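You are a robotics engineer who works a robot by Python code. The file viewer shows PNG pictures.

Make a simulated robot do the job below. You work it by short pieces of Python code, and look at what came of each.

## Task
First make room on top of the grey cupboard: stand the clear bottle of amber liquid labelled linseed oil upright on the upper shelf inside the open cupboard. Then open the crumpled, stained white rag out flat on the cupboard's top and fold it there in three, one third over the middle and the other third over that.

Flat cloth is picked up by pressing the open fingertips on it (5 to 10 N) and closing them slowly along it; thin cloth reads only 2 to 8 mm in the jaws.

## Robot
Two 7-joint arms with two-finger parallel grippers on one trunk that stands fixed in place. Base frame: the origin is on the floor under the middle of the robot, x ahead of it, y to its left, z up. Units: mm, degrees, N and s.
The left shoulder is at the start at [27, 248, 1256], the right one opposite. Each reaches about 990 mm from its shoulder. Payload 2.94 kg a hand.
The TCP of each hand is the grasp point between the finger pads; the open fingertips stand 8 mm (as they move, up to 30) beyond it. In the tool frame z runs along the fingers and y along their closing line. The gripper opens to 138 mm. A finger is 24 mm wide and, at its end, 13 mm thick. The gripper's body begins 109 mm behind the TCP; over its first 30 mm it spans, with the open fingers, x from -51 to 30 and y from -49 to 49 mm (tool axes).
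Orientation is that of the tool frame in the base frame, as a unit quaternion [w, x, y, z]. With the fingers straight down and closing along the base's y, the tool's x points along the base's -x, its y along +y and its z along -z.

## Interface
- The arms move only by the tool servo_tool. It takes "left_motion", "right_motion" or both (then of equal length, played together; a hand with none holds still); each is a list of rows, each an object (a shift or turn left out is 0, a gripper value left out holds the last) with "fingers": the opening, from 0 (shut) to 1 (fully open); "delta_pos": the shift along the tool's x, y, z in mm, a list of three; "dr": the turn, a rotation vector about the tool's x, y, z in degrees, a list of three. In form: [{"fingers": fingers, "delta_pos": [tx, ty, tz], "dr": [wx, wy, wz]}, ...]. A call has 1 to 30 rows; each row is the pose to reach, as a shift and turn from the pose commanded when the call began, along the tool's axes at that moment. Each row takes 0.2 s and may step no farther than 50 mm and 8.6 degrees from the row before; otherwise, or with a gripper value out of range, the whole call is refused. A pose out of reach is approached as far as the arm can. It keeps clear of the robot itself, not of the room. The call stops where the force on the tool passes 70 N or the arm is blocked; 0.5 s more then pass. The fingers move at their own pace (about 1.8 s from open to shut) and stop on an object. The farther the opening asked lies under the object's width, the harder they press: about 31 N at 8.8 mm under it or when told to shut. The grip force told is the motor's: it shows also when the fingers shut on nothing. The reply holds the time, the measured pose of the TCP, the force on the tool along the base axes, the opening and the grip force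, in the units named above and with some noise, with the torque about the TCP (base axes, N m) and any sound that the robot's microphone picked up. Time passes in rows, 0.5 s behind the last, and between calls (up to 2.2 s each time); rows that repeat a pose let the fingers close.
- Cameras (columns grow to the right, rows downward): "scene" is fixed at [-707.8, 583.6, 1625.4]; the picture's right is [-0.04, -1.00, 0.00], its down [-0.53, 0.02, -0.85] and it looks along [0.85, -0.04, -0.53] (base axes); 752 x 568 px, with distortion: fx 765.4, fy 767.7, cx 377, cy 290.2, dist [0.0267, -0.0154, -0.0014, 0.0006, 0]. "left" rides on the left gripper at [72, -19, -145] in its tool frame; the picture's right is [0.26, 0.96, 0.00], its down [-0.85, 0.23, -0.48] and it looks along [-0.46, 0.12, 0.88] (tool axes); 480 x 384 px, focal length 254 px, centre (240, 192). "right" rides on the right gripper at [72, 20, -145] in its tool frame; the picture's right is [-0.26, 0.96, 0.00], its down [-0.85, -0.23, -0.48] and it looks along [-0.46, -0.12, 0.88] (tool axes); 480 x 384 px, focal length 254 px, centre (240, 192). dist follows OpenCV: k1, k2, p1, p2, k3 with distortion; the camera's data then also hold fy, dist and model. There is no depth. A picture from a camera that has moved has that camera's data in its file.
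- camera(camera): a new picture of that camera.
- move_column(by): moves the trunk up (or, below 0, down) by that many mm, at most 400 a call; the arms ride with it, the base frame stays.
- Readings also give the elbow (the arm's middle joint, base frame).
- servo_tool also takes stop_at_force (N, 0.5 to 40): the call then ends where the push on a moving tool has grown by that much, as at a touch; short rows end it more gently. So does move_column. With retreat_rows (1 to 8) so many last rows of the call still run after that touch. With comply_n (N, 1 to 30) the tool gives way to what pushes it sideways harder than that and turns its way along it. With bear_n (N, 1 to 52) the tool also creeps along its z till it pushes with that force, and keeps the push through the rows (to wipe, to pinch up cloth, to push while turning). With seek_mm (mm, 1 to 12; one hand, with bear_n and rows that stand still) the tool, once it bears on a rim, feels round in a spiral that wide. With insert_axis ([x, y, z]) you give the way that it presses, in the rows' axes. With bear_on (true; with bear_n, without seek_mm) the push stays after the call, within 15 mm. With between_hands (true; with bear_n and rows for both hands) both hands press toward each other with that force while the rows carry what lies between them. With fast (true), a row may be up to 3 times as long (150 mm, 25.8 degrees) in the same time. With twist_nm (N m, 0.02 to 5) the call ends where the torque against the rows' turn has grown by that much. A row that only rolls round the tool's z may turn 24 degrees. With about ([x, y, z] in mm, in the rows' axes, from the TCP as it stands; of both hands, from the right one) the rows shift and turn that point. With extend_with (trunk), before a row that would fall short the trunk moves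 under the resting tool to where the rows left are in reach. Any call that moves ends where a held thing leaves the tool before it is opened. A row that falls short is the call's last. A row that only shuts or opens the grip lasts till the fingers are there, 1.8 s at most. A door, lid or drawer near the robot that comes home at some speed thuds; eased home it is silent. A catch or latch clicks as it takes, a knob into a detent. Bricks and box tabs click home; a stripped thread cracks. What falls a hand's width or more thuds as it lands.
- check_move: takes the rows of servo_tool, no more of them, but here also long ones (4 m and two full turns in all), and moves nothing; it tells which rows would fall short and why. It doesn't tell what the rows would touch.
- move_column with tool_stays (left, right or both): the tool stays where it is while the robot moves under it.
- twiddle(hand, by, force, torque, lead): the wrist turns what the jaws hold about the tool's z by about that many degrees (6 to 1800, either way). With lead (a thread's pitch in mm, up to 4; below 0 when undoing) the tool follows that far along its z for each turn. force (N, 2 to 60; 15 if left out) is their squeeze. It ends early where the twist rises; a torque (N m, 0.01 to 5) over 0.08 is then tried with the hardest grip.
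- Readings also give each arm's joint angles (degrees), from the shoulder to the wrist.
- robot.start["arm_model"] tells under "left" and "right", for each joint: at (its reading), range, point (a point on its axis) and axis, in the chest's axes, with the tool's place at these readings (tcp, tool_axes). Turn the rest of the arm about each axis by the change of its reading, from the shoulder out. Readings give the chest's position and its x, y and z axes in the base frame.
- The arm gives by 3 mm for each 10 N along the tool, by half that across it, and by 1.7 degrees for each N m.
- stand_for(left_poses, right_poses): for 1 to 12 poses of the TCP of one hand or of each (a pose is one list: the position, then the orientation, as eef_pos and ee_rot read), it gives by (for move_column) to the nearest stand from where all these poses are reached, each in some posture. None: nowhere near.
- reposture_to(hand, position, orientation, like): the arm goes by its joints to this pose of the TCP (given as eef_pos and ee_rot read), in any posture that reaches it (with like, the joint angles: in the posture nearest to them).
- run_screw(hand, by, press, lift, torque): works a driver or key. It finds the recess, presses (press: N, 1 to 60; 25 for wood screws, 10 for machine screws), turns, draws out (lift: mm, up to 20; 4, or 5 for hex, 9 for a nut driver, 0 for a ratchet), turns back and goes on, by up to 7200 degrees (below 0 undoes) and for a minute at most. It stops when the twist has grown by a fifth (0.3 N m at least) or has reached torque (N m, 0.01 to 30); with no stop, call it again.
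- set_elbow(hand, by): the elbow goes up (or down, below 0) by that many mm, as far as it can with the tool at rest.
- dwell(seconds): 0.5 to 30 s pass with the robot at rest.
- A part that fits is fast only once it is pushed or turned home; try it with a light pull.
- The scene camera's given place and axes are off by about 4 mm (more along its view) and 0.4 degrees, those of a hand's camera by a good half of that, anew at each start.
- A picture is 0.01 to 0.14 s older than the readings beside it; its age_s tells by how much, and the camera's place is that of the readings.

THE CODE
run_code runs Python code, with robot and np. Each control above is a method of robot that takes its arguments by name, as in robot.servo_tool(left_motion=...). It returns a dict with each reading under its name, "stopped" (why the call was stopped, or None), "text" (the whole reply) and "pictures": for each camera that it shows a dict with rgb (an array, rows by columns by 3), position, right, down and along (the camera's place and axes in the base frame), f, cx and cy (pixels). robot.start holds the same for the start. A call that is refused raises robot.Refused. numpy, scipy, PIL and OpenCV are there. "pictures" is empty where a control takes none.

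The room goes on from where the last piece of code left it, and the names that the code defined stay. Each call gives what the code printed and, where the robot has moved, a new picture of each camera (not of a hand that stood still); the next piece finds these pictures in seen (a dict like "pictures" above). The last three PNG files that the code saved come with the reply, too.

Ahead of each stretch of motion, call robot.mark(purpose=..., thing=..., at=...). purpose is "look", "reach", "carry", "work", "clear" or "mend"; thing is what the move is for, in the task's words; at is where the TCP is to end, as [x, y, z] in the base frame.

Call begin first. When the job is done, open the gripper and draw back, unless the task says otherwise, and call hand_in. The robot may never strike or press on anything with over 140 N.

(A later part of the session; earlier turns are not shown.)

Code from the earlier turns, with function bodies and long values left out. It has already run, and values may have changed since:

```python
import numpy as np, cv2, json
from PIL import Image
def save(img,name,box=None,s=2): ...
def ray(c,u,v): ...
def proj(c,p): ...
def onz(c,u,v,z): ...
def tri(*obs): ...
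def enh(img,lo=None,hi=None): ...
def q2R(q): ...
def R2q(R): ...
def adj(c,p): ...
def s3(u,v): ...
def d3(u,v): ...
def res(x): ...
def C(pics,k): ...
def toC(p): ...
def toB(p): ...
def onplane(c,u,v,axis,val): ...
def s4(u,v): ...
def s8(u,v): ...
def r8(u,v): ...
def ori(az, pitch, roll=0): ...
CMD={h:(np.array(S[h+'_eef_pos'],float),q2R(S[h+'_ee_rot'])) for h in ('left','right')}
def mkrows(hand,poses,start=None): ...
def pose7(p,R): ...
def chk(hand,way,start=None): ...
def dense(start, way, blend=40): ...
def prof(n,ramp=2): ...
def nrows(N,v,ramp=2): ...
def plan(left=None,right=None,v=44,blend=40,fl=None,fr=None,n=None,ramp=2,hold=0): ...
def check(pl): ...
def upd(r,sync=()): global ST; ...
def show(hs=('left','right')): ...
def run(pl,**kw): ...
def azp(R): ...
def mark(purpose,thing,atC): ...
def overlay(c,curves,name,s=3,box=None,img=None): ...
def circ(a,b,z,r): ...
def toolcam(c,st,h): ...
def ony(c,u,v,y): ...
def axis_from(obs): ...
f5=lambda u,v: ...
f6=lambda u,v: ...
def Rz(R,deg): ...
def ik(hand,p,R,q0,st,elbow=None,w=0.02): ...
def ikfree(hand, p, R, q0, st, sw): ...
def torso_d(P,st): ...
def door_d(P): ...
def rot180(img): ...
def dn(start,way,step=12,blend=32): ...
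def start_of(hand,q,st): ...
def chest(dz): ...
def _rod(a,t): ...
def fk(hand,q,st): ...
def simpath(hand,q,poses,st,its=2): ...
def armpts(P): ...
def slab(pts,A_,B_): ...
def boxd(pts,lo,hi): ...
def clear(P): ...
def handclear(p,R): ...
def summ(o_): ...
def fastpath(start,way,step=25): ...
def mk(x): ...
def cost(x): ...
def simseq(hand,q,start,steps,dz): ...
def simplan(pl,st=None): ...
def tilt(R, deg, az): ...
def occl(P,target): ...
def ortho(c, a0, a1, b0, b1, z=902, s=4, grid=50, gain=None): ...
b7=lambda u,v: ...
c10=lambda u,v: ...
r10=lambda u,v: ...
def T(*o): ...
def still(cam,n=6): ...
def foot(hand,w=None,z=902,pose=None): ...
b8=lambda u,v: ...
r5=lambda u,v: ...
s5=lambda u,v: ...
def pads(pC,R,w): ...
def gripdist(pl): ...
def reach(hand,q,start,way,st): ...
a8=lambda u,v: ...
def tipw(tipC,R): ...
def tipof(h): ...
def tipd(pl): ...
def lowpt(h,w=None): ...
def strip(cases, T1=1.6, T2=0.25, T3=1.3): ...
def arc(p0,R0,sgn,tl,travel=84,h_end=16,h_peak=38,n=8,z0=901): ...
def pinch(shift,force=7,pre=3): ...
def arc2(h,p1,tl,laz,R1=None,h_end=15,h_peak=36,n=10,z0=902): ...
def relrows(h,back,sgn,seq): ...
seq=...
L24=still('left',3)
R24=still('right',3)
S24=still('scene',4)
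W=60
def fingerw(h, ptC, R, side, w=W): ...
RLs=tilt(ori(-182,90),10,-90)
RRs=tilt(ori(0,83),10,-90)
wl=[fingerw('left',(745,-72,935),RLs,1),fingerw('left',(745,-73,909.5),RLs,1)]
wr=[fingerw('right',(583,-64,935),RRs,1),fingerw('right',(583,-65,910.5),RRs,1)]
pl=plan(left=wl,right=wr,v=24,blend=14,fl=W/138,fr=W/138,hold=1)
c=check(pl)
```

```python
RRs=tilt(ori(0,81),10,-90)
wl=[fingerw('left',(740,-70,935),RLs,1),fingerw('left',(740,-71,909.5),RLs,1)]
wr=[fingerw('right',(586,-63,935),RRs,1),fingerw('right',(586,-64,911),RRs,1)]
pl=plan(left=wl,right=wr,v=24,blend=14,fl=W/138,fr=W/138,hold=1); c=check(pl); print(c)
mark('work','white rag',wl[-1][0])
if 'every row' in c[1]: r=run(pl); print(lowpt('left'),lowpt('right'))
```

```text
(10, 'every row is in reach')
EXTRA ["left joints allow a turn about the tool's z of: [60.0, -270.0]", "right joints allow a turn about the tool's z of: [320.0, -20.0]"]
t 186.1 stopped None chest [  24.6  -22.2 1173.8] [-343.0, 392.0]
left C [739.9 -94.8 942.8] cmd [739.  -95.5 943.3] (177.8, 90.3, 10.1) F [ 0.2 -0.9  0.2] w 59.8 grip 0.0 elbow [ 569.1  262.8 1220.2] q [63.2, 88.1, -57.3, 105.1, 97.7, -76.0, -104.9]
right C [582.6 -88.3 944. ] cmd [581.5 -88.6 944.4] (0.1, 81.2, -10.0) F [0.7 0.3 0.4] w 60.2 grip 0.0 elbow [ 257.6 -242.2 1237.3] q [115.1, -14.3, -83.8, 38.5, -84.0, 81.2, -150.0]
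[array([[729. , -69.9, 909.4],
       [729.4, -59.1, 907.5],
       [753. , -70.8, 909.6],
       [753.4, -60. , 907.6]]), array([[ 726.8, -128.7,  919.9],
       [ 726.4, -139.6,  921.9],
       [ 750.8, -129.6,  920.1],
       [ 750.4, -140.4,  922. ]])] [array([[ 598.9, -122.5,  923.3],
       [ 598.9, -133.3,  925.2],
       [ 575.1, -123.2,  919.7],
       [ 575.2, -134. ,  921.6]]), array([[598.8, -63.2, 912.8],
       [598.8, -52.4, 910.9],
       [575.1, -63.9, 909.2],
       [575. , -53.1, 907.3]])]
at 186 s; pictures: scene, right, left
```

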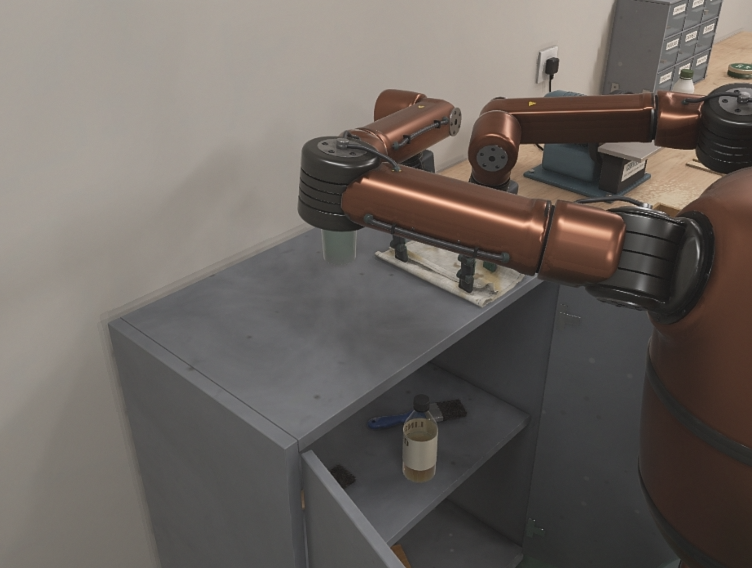

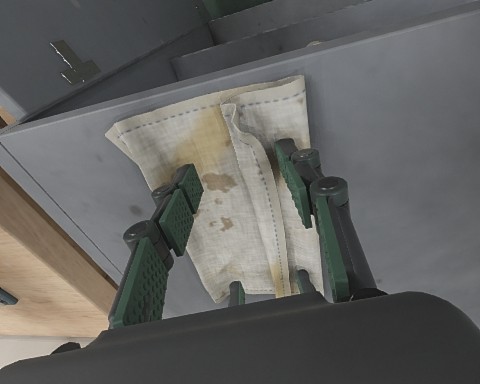

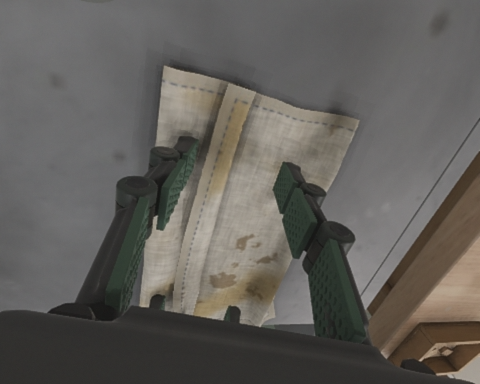

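```python
L25=C(seen,'left'); R25=C(seen,'right')
pl=plan(left=[(toC(CMD['left'][0])+[-2,-49,0],CMD['left'][1])],right=[(toC(CMD['right'][0])+[-2,-53,0],CMD['right'][1])],v=9,ramp=1,hold=1)
mark('work','white rag',toC(pl['left'][-1][0]))
r=run(pl); print(lowpt('left')[0],lowpt('right')[1])
```

```text
EXTRA ["left joints allow a turn about the tool's z of: [70.0, -270.0]", "right joints allow a turn about the tool's z of: [320.0, -20.0]"]
t 187.9 stopped None chest [  24.5  -23.1 1173. ] [-343.0, 392.0]
left C [ 738.8 -144.2  942.7] cmd [ 737.  -144.5  943.3] (178.1, 90.2, 9.8) F [-0.5 -0.5 -0.1] w 59.8 grip 0.0 elbow [ 583.2  223.3 1212.1] q [67.9, 81.7, -59.6, 101.6, 95.6, -78.0, -101.7]
right C [ 580.5 -141.6  945.4] cmd [ 579.5 -141.6  944.4] (0.1, 81.1, -9.9) F [-0.1 -0.8 -0.5] w 60.2 grip 0.1 elbow [ 250.  -286.6 1238.4] q [112.8, -7.4, -84.8, 44.6, -84.8, 80.3, -151.1]
[[ 727.7 -119.3  909.5]
 [ 728.1 -108.4  907.6]
 [ 751.7 -120.1  909.6]
 [ 752.1 -109.2  907.7]] [[ 596.7 -116.5  914.3]
 [ 596.7 -105.6  912.4]
 [ 573.  -117.2  910.7]
 [ 572.9 -106.3  908.8]]
at 188 s; pictures: scene, right, left
```

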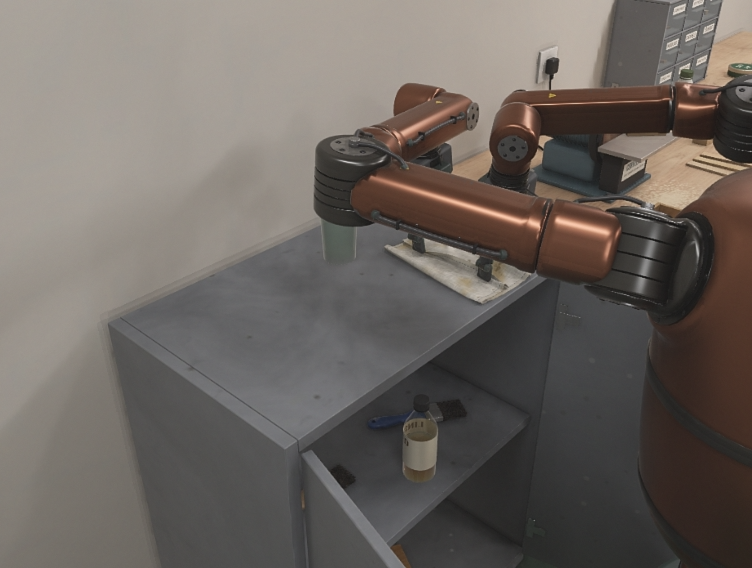

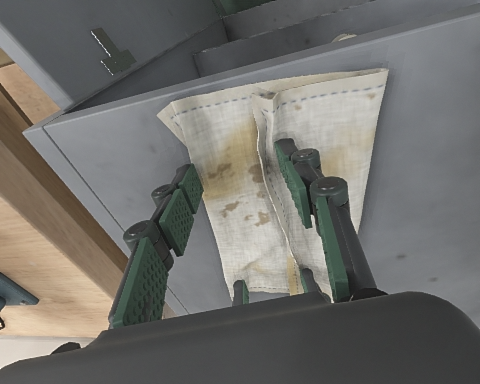

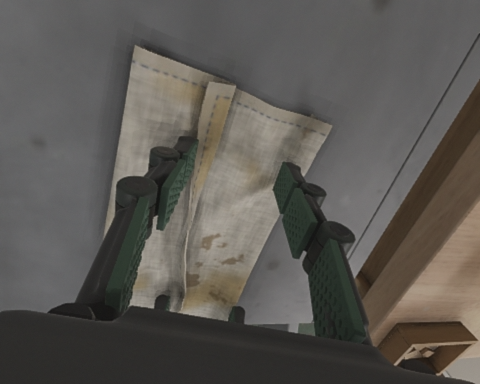

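```python
L26=still('left',2); R26=still('right',2); S26=still('scene',2)
Image.fromarray(np.concatenate([ortho(L25,500,820,-230,-20,904,3.4,gain=(30,220)),ortho(L26,500,820,-230,-20,904,3.4,gain=(30,220))],1)).save('a.png')
Image.fromarray(np.concatenate([ortho(R25,500,820,-230,-20,904,3.4,gain=(40,240)),ortho(R26,500,820,-230,-20,904,3.4,gain=(40,240))],1)).save('b.png')
save(enh(S26['rgb'],30,220),'c.png',(370,220,545,315),8)
```

```text
at 188 s; pictures: a.png, b.png, c.png
```

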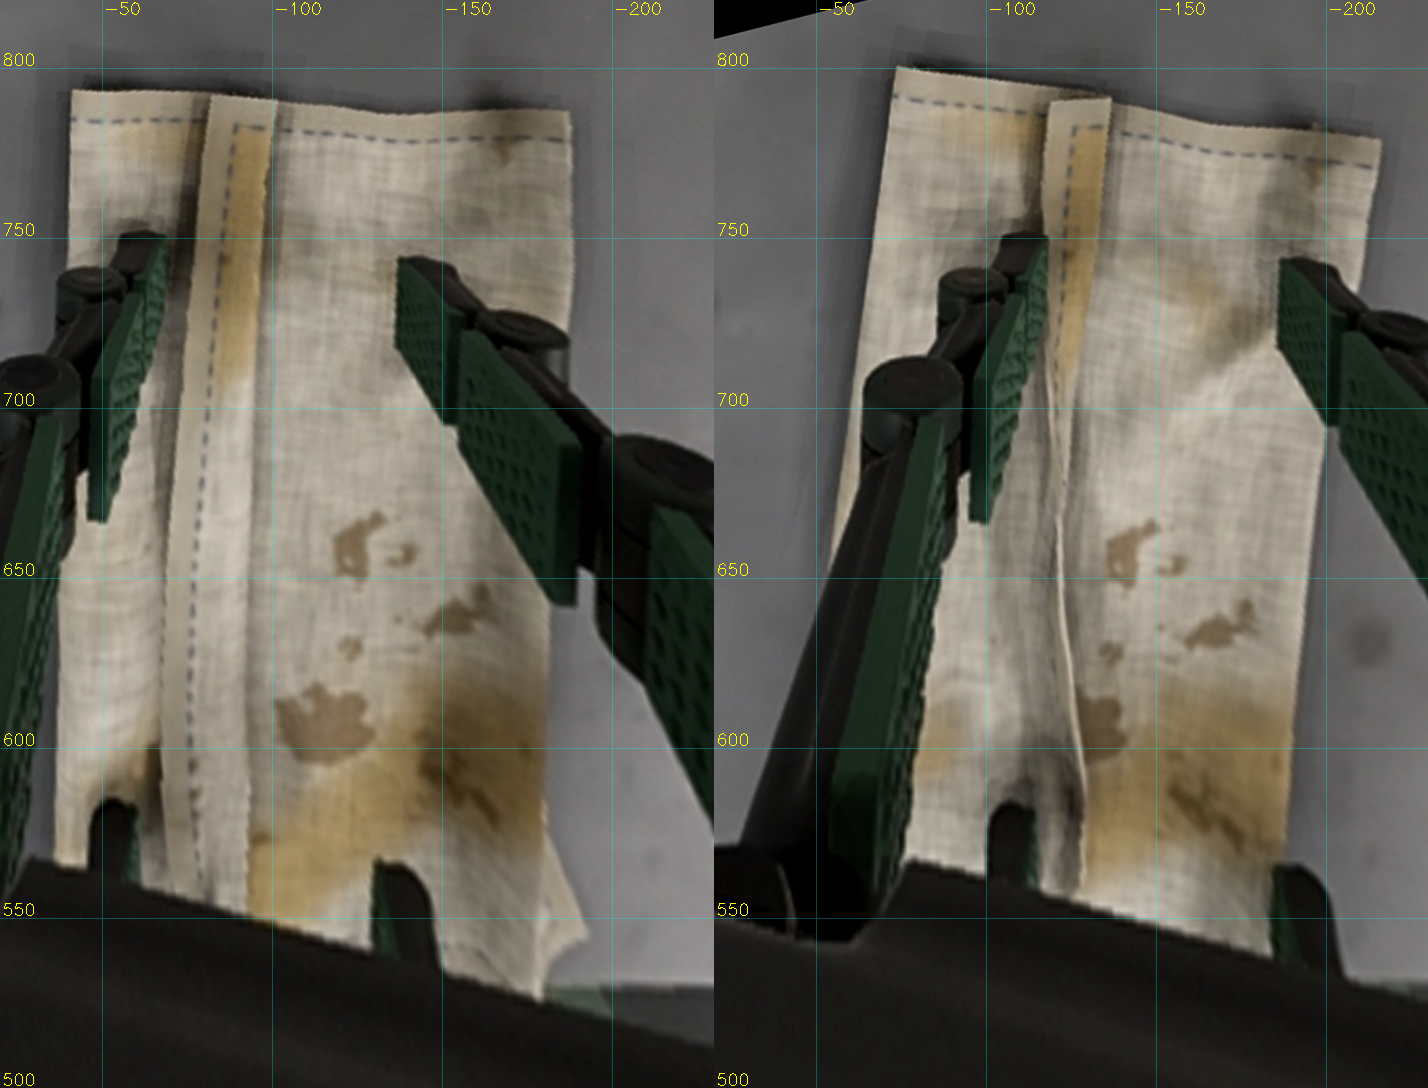

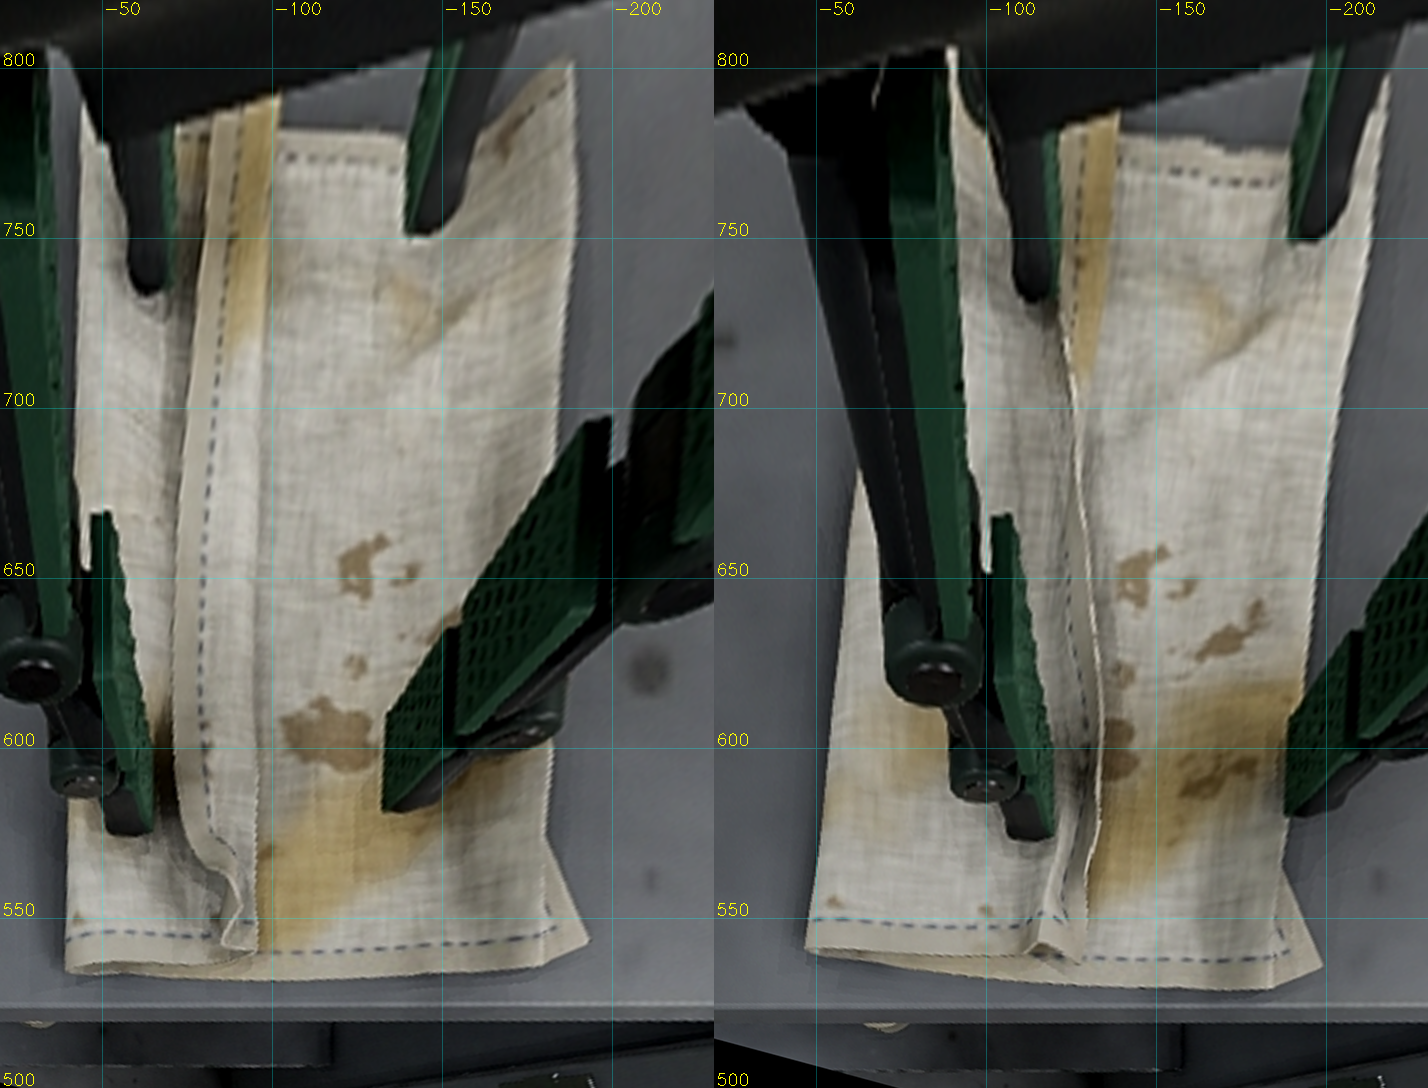

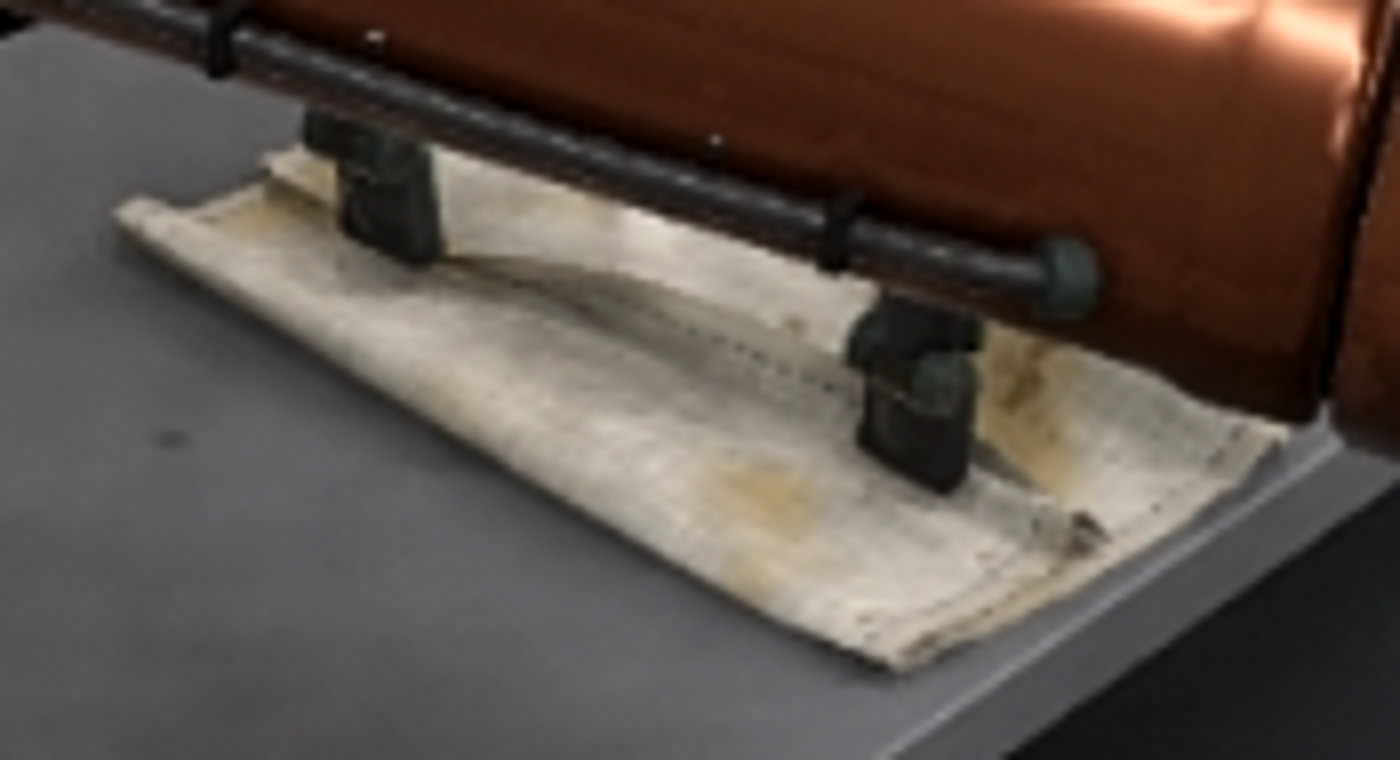

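```python
upd({},['left','right'])
RL5=tilt(ori(-186,90),6,-96); RR5=tilt(ori(-4,83),6,-94)
l0=tipof('left'); r0=tipof('right')
wl=[tipw(l0+[0,6,22],CMD['left'][1]),tipw((745,-102,937),RL5),tipw((746,-101,912),RL5)]
wr=[tipw(r0+[0,6,22],CMD['right'][1]),tipw((580,-88,938),RR5),tipw((579,-86,913),RR5)]
fn=lambda k,n,i:(None if k<2 else 0.0)
pl=plan(left=wl,right=wr,v=13,blend=10,ramp=1,fl=fn,fr=fn,hold=1); c=check(pl); print(c); simplan(pl)
for (p,R,f),(p2,R2,f2) in zip(pl['left'],pl['right']): print(toC(p+R@[0,0,29]),toC(p2+R2@[0,0,29]),f)
```

```text
(10, 'every row is in reach')
left {'clear': 222, 'torso': 465, 'err': np.float64(0.0), 'q': array([  66.7,   85.2,  -60.1,  101.8,   97.1,  -80.6, -108.8]), 'elbow': array([ 579.3,  244.3, 1218.4])} hand 1
right {'clear': 220, 'torso': 229, 'err': np.float64(0.0), 'q': array([ 113.7,  -14.1,  -82.6,   37.6,  -81.9,   81.9, -147.5]), 'elbow': array([ 258.3, -245.1, 1228.4])} hand 2
[ 738.7 -147.7  919.4] [ 584.9 -144.9  923.2] None
[ 738.8 -144.5  929.7] [ 584.8 -140.9  934.3] None
[ 739.6 -137.7  935.5] [ 584.1 -131.8  938.9] 0.0
[ 741.2 -126.8  936.5] [ 582.9 -119.2  938.7] 0.0
[ 743.  -115.3  936.7] [ 581.7 -106.4  938.4] 0.0
[ 744.5 -105.6  935.2] [580.6 -94.2 937.6] 0.0
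[ 745.4 -101.7  928. ] [579.7 -87.7 930.9] 0.0
[ 745.8 -101.2  917.3] [579.2 -86.5 919.1] 0.0
[ 746. -101.  912.] [579. -86. 913.] 0.0
[ 746. -101.  912.] [579. -86. 913.] 0.0
at 188 s; pictures: scene
```

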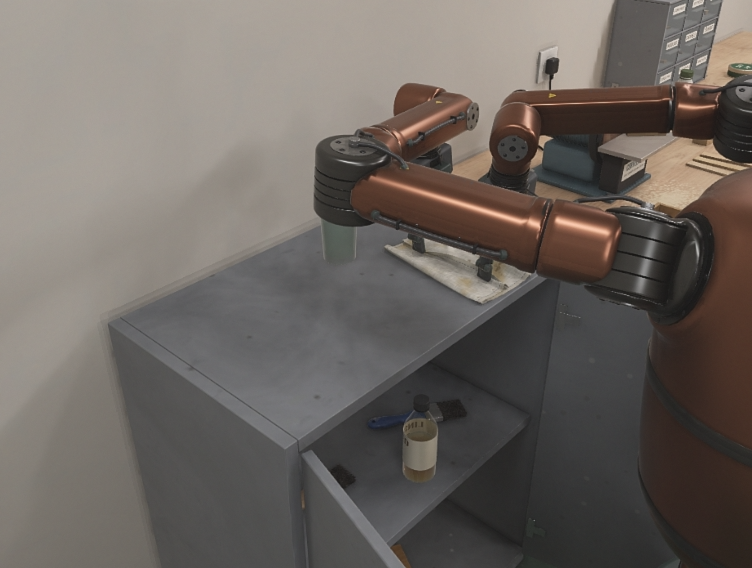

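```python
wl=[tipw(l0+[0,8,26],CMD['left'][1]),tipw((745,-102,940),RL5),tipw((746,-100,912),RL5)]
wr=[tipw(r0+[0,8,26],CMD['right'][1]),tipw((580,-88,941),RR5),tipw((579,-86,913),RR5)]
fn=lambda k,n,i:(None if k<3 else 0.0)
pl=plan(left=wl,right=wr,v=13,blend=10,ramp=1,fl=fn,fr=fn,hold=1); c=check(pl); print(c)
mark('mend','white rag',wl[-1][0])
if 'every row' in c[1]:
    r=run(pl); print(tipof('left'),tipof('right'))
```

```text
(11, 'every row is in reach')
EXTRA ["left joints allow a turn about the tool's z of: [60.0, -280.0]", "right joints allow a turn about the tool's z of: [320.0, -20.0]"]
t 190.3 stopped None chest [  24.7  -22.8 1173. ] [-343.0, 392.0]
left C [746.1 -97.2 940.2] cmd [746.3 -97.  940.8] (173.8, 90.0, 6.2) F [-0.3  0.3 -0.1] w 0.0 grip 22.4 elbow [ 578.1  246.6 1217.4] q [65.9, 85.2, -59.0, 101.9, 97.0, -80.9, -109.0]
right C [574.8 -83.1 941.4] cmd [575.7 -82.8 941.6] (-3.9, 83.1, -6.1) F [ 0.5 -1.1  0.4] w 0.0 grip 23.9 elbow [ 258.8 -246.9 1228.2] q [113.7, -13.9, -82.6, 38.0, -81.8, 82.0, -147.4]
[ 745.8 -100.3  911.4] [578.1 -86.4 912.8]
at 190 s; pictures: scene, right, left
```

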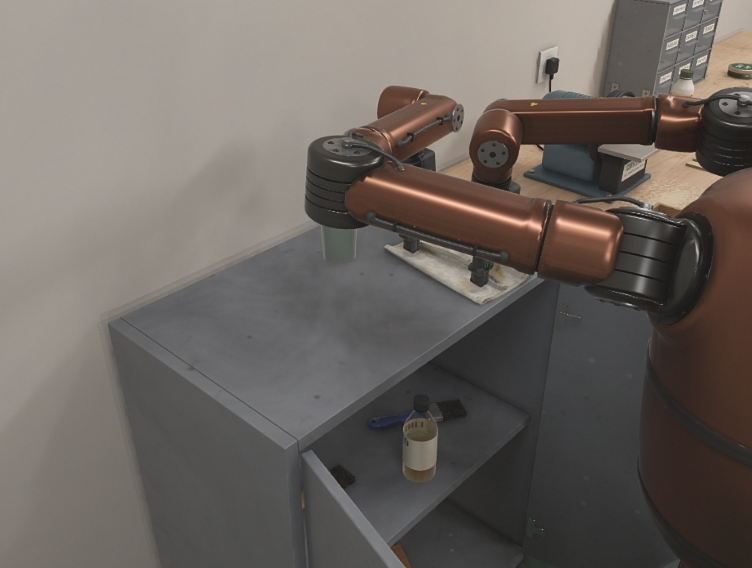

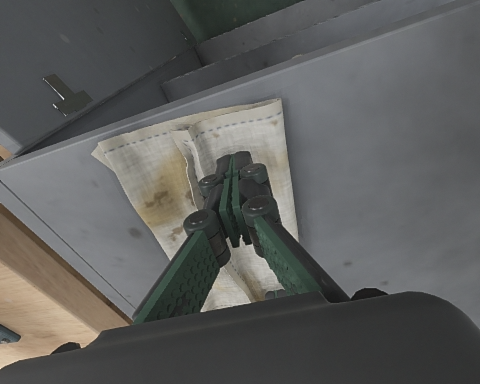

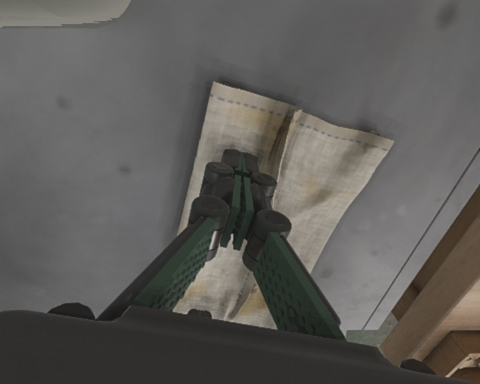

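```python
cl=still('left');cr=still('right');cs=still('scene')
save(cl['rgb'],'l.png',s=2.5);save(cr['rgb'],'r.png',s=2.5);save(cs['rgb'],'s.png',s=1.6)
show()
print(tipof('left'),tipof('right'))
print(lowpt('left'),lowpt('right'))
```

```text
t 190.3 stopped None chest [  24.7  -22.8 1173. ] [-343.0, 392.0]
left C [746.1 -97.2 940.2] cmd [746.3 -97.  940.8] (173.8, 90.0, 6.2) F [-0.3  0.3 -0.1] w 0.0 grip 22.4 elbow [ 578.1  246.6 1217.4] q [65.9, 85.2, -59.0, 101.9, 97.0, -80.9, -109.0]
right C [574.8 -83.1 941.4] cmd [575.7 -82.8 941.6] (-3.9, 83.1, -6.1) F [ 0.5 -1.1  0.4] w 0.0 grip 23.9 elbow [ 258.8 -246.9 1228.2] q [113.7, -13.9, -82.6, 38.0, -81.8, 82.0, -147.4]
[ 745.8 -100.3  911.4] [578.1 -86.4 912.8]
[array([[ 733.9,  -98.9,  911.9],
       [ 735.1,  -88.1,  910.7],
       [ 757.7, -101.5,  911.9],
       [ 758.9,  -90.6,  910.7]]), array([[ 733.9,  -98.9,  911.9],
       [ 732.7, -109.8,  913.1],
       [ 757.7, -101.5,  911.9],
       [ 756.6, -112.4,  913.1]])] [array([[589.9, -87. , 914.7],
       [589.2, -97.9, 915.9],
       [566.1, -85.7, 911.8],
       [565.4, -96.6, 913. ]]), array([[589.9, -87. , 914.7],
       [590.7, -76.1, 913.5],
       [566.1, -85.7, 911.8],
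       [566.9, -74.8, 910.7]])]
at 190 s; pictures: l.png, r.png, s.png
```

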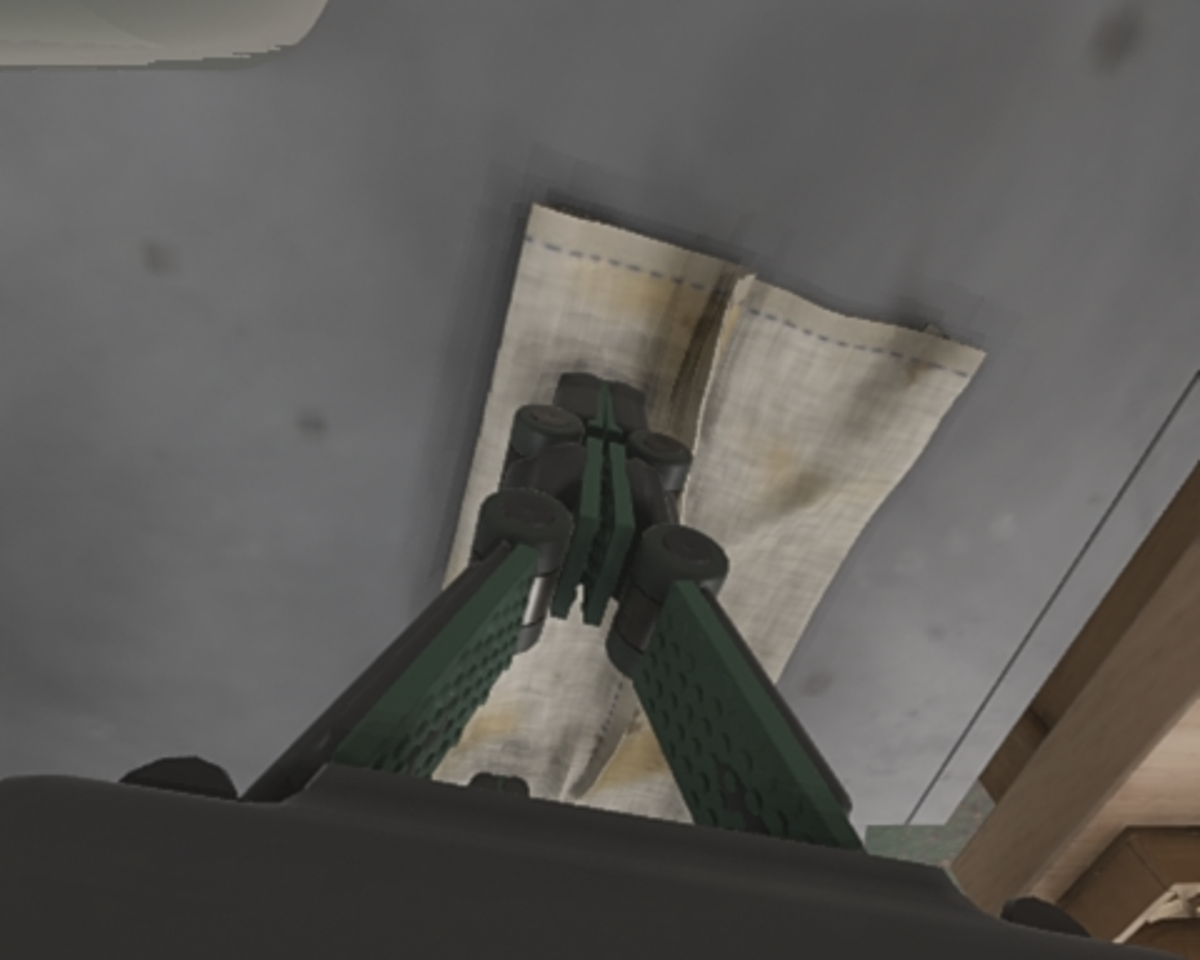

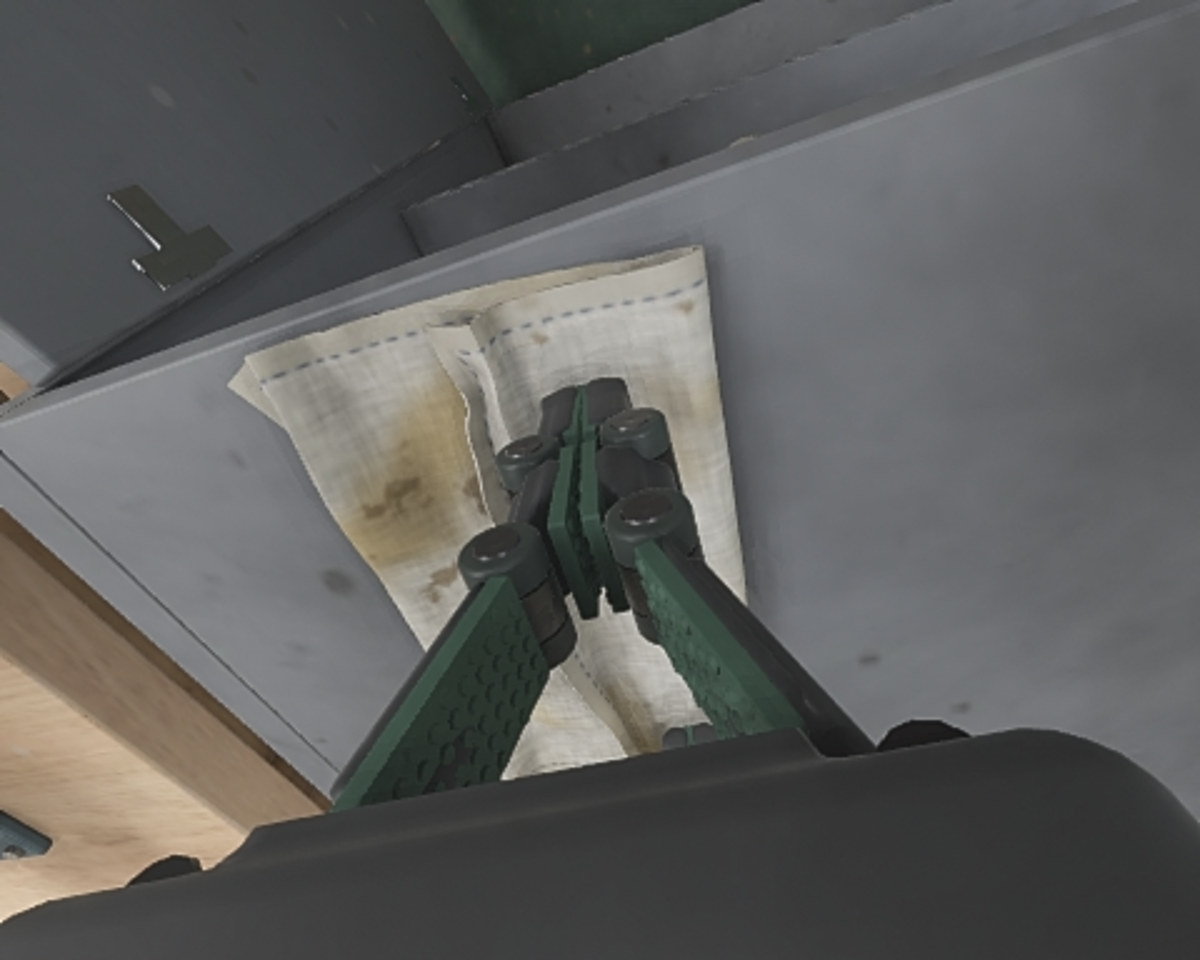

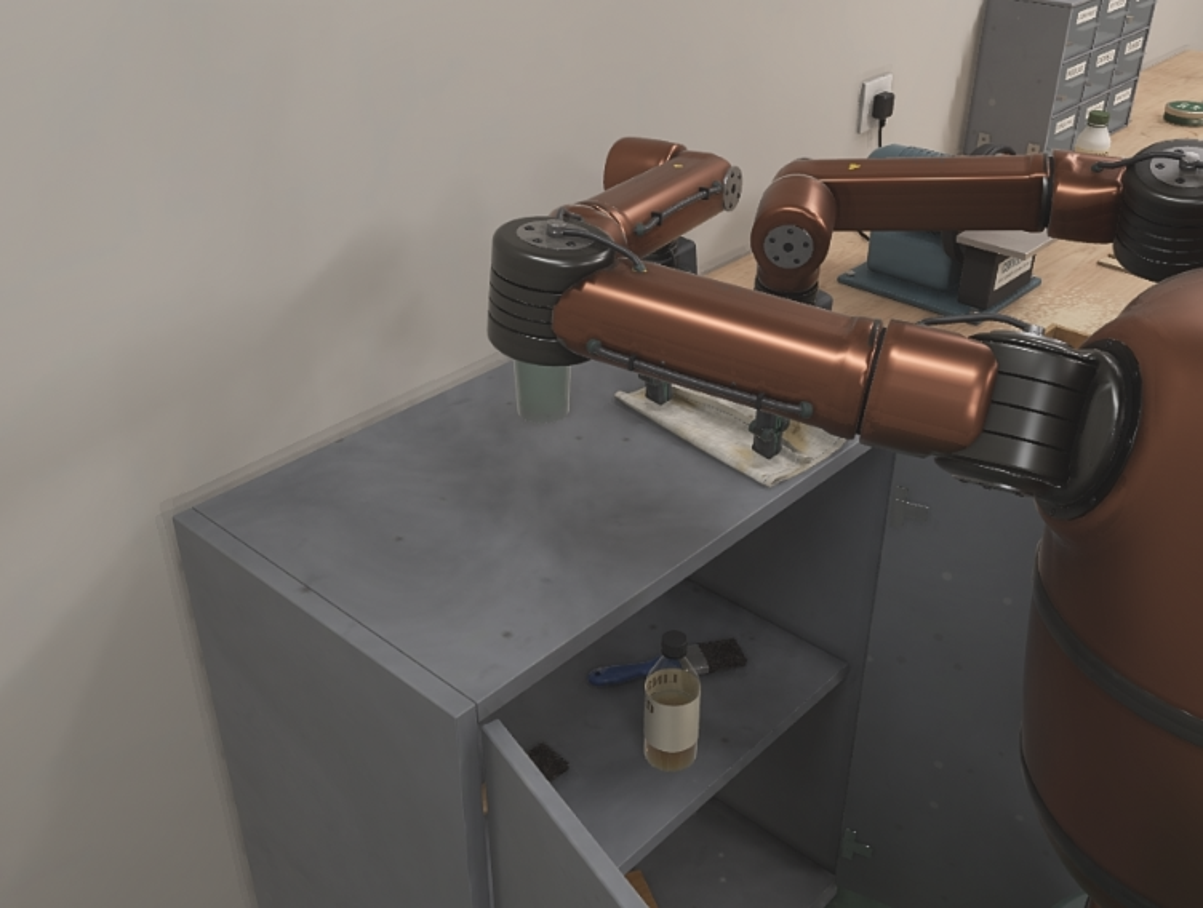

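```python
mark('work','rag: smooth the first third flat',(745.8,-97,934))
pl={h:[(CMD[h][0],CMD[h][1],None)]*3 for h in ('left','right')}
r=run(pl,bear_n=4)
print(tipof('left'),tipof('right'))
print(lowpt('left'),lowpt('right'))
```

```text
EXTRA ["left joints allow a turn about the tool's z of: [60.0, -280.0]", "right joints allow a turn about the tool's z of: [320.0, -20.0]"]
t 191.5 stopped None chest [  24.5  -22.8 1173. ] [-343.0, 392.0]
left C [746.8 -97.9 936.7] cmd [746.8 -97.9 936.7] (173.8, 90.1, 6.2) F [ 0.1 -0.3  0. ] w 0.0 grip 22.3 elbow [ 577.6  243.3 1213.9] q [65.5, 85.0, -59.1, 102.0, 96.5, -80.3, -108.8]
right C [575.4 -82.8 936.1] cmd [575.4 -82.8 936.1] (-4.0, 83.2, -6.1) F [ 0.6 -0.4  0.3] w 0.0 grip 24.3 elbow [ 257.2 -246.6 1225.5] q [113.3, -14.0, -82.9, 37.9, -82.0, 81.7, -147.5]
[ 746.6 -101.   907.9] [578.6 -86.1 907.5]
[array([[ 734.6,  -99.7,  908.3],
       [ 735.8,  -88.8,  907.2],
       [ 758.5, -102.2,  908.4],
       [ 759.7,  -91.4,  907.2]]), array([[ 734.6,  -99.7,  908.3],
       [ 733.5, -110.5,  909.5],
       [ 758.5, -102.2,  908.4],
       [ 757.3, -113.1,  909.6]])] [array([[590.4, -86.7, 909.4],
       [589.7, -97.6, 910.5],
       [566.6, -85.4, 906.5],
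       [565.9, -96.3, 907.7]]), array([[590.4, -86.7, 909.4],
       [591.2, -75.8, 908.2],
       [566.6, -85.4, 906.5],
       [567.4, -74.4, 905.4]])]
at 192 s; pictures: scene, right, left
```

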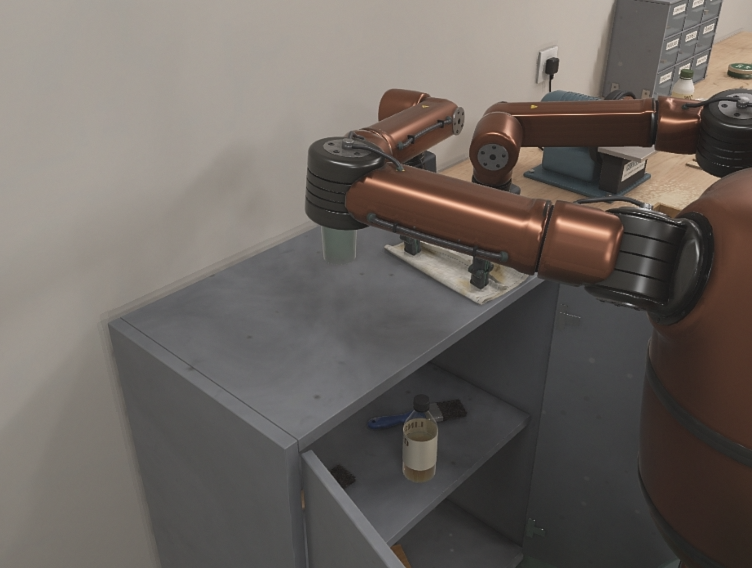

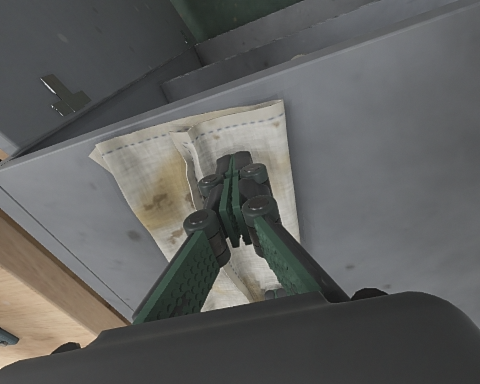

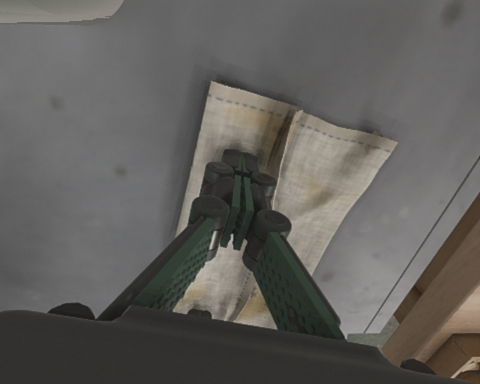

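```python
pl={h:[(CMD[h][0],CMD[h][1],None)]*5 for h in ('left','right')}
r=run(pl,bear_n=5)
print(tipof('left'),tipof('right'))
print(lowpt('left'),lowpt('right'))
```

```text
EXTRA ["left joints allow a turn about the tool's z of: [60.0, -280.0]", "right joints allow a turn about the tool's z of: [320.0, -20.0]"]
t 192.9 stopped None chest [  23.5  -22.3 1172.7] [-343.0, 392.0]
left C [747.6 -99.4 928.5] cmd [747.6 -99.4 928.5] (173.9, 90.1, 6.2) F [-0.6  0.5  5.1] w 0.0 grip 22.5 elbow [ 579.5  241.7 1210.5] q [64.9, 84.6, -59.3, 101.8, 95.8, -79.6, -108.8]
right C [574.7 -83.7 929.3] cmd [574.7 -83.7 929.3] (-3.9, 83.1, -6.1) F [0.3 1.3 4.2] w 0.0 grip 23.3 elbow [ 256.3 -244.4 1220.2] q [112.6, -14.3, -83.3, 37.5, -82.3, 81.1, -147.6]
[ 747.3 -102.6  899.7] [578.  -87.  900.7]
[array([[ 735.3, -101.2,  900.1],
       [ 736.5,  -90.4,  899. ],
       [ 759.2, -103.8,  900.2],
       [ 760.4,  -92.9,  899. ]]), array([[ 735.3, -101.2,  900.1],
       [ 734.2, -112.1,  901.3],
       [ 759.2, -103.8,  900.2],
       [ 758.1, -114.6,  901.4]])] [array([[589.8, -87.6, 902.6],
       [589.1, -98.5, 903.8],
       [566. , -86.3, 899.7],
       [565.3, -97.2, 900.9]]), array([[589.8, -87.6, 902.6],
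       [590.6, -76.7, 901.4],
       [566. , -86.3, 899.7],
       [566.8, -75.4, 898.6]])]
at 193 s; pictures: scene, right, left
```

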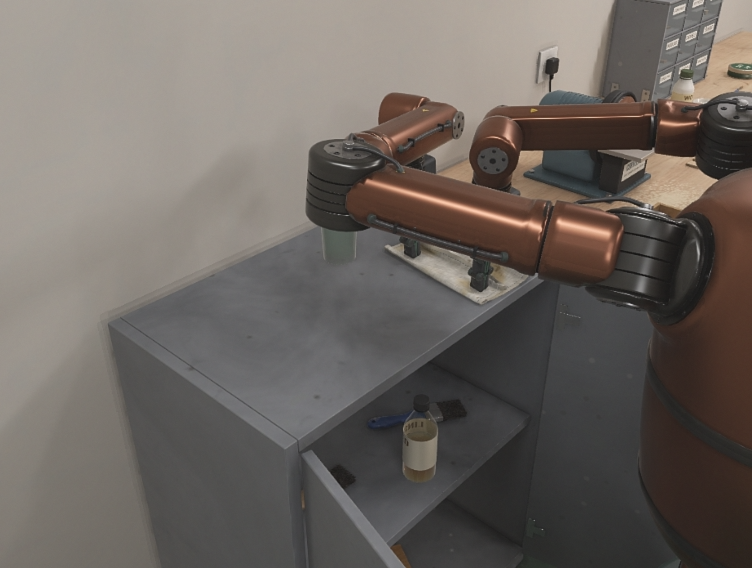

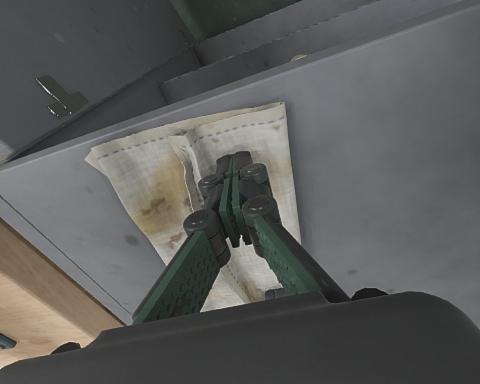

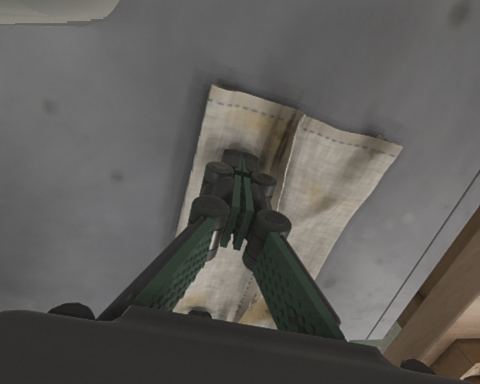

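```python
def spread(h,wend,n,sgn=-1,dz=-1.2,w0=0):
    p0,R=CMD[h]; y=R[:,1]*np.sign(toC(R[:,1])[1])*sgn
    L=[]
    for k in range(1,n+3):
        u=min(k,n)/n; uf=min(k-1,n)/n
        L.append((p0+y*(wend-w0)/2*u+np.array([0,0,dz*u]),R,None if k==1 else (w0+(wend-w0)*uf)/138))
    return L
pl={'left':spread('left',48,9),'right':spread('right',43,9)}
r=run(pl)
print(tipof('left'),tipof('right'))
print(lowpt('left'),lowpt('right'))
```

```text
EXTRA ["left joints allow a turn about the tool's z of: [60.0, -280.0]", "right joints allow a turn about the tool's z of: [320.0, -20.0]"]
t 195.1 stopped None chest [  23.3  -22.4 1172.5] [-343.0, 392.0]
left C [ 743.2 -121.7  930.7] cmd [ 745.  -123.1  929.9] (174.2, 90.2, 5.7) F [0.9 0.2 5.4] w 48.1 grip 0.4 elbow [ 583.9  224.7 1205.1] q [66.6, 81.3, -59.4, 100.3, 94.6, -81.5, -106.8]
right C [ 573.7 -105.4  931.6] cmd [ 573.3 -105.   930.4] (-3.7, 83.2, -5.6) F [1.2 0.5 7.3] w 43.3 grip 0.6 elbow [ 256.6 -261.  1223.1] q [111.7, -11.4, -83.5, 40.3, -82.4, 80.9, -148.1]
[ 743.  -124.5  901.8] [ 577.  -108.4  902.9]
[array([[ 733.5,  -99.5,  899.9],
       [ 734.6,  -88.6,  898.8],
       [ 757.4, -101.9,  900. ],
       [ 758.5,  -91. ,  898.9]]), array([[ 728.7, -147.1,  904.7],
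       [ 727.6, -158. ,  905.8],
       [ 752.6, -149.5,  904.7],
       [ 751.4, -160.4,  905.8]])] [array([[ 587.4, -130.5,  907. ],
       [ 586.7, -141.4,  908.1],
       [ 563.6, -129.2,  904.1],
       [ 562.9, -140.1,  905.2]]), array([[590.3, -87.5, 902.7],
       [591. , -76.6, 901.7],
       [566.5, -86.2, 899.9],
       [567.2, -75.3, 898.8]])]
at 195 s; pictures: scene, right, left
```

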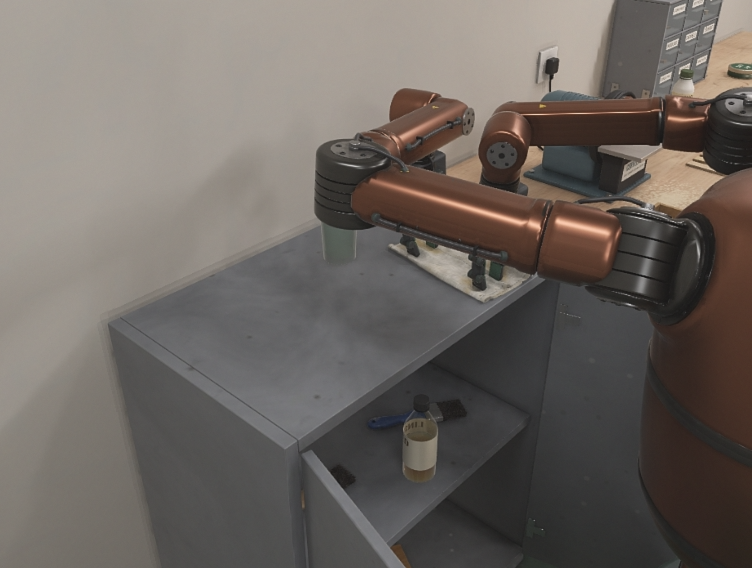

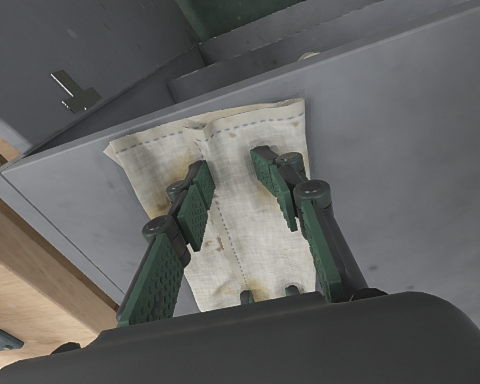

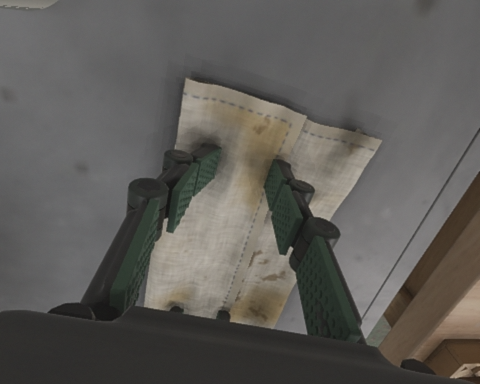

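```python
cl=still('left');cr=still('right')
save(cl['rgb'],'l.png',box=(120,50,420,340),s=4);save(cr['rgb'],'r.png',box=(80,60,360,330),s=4)
o=np.hstack([ortho(cl,500,830,-250,-20,903,3),ortho(cr,500,830,-250,-20,903,3)]);Image.fromarray(o).save('o.png')
```

```text
at 195 s; pictures: l.png, r.png, o.png
```

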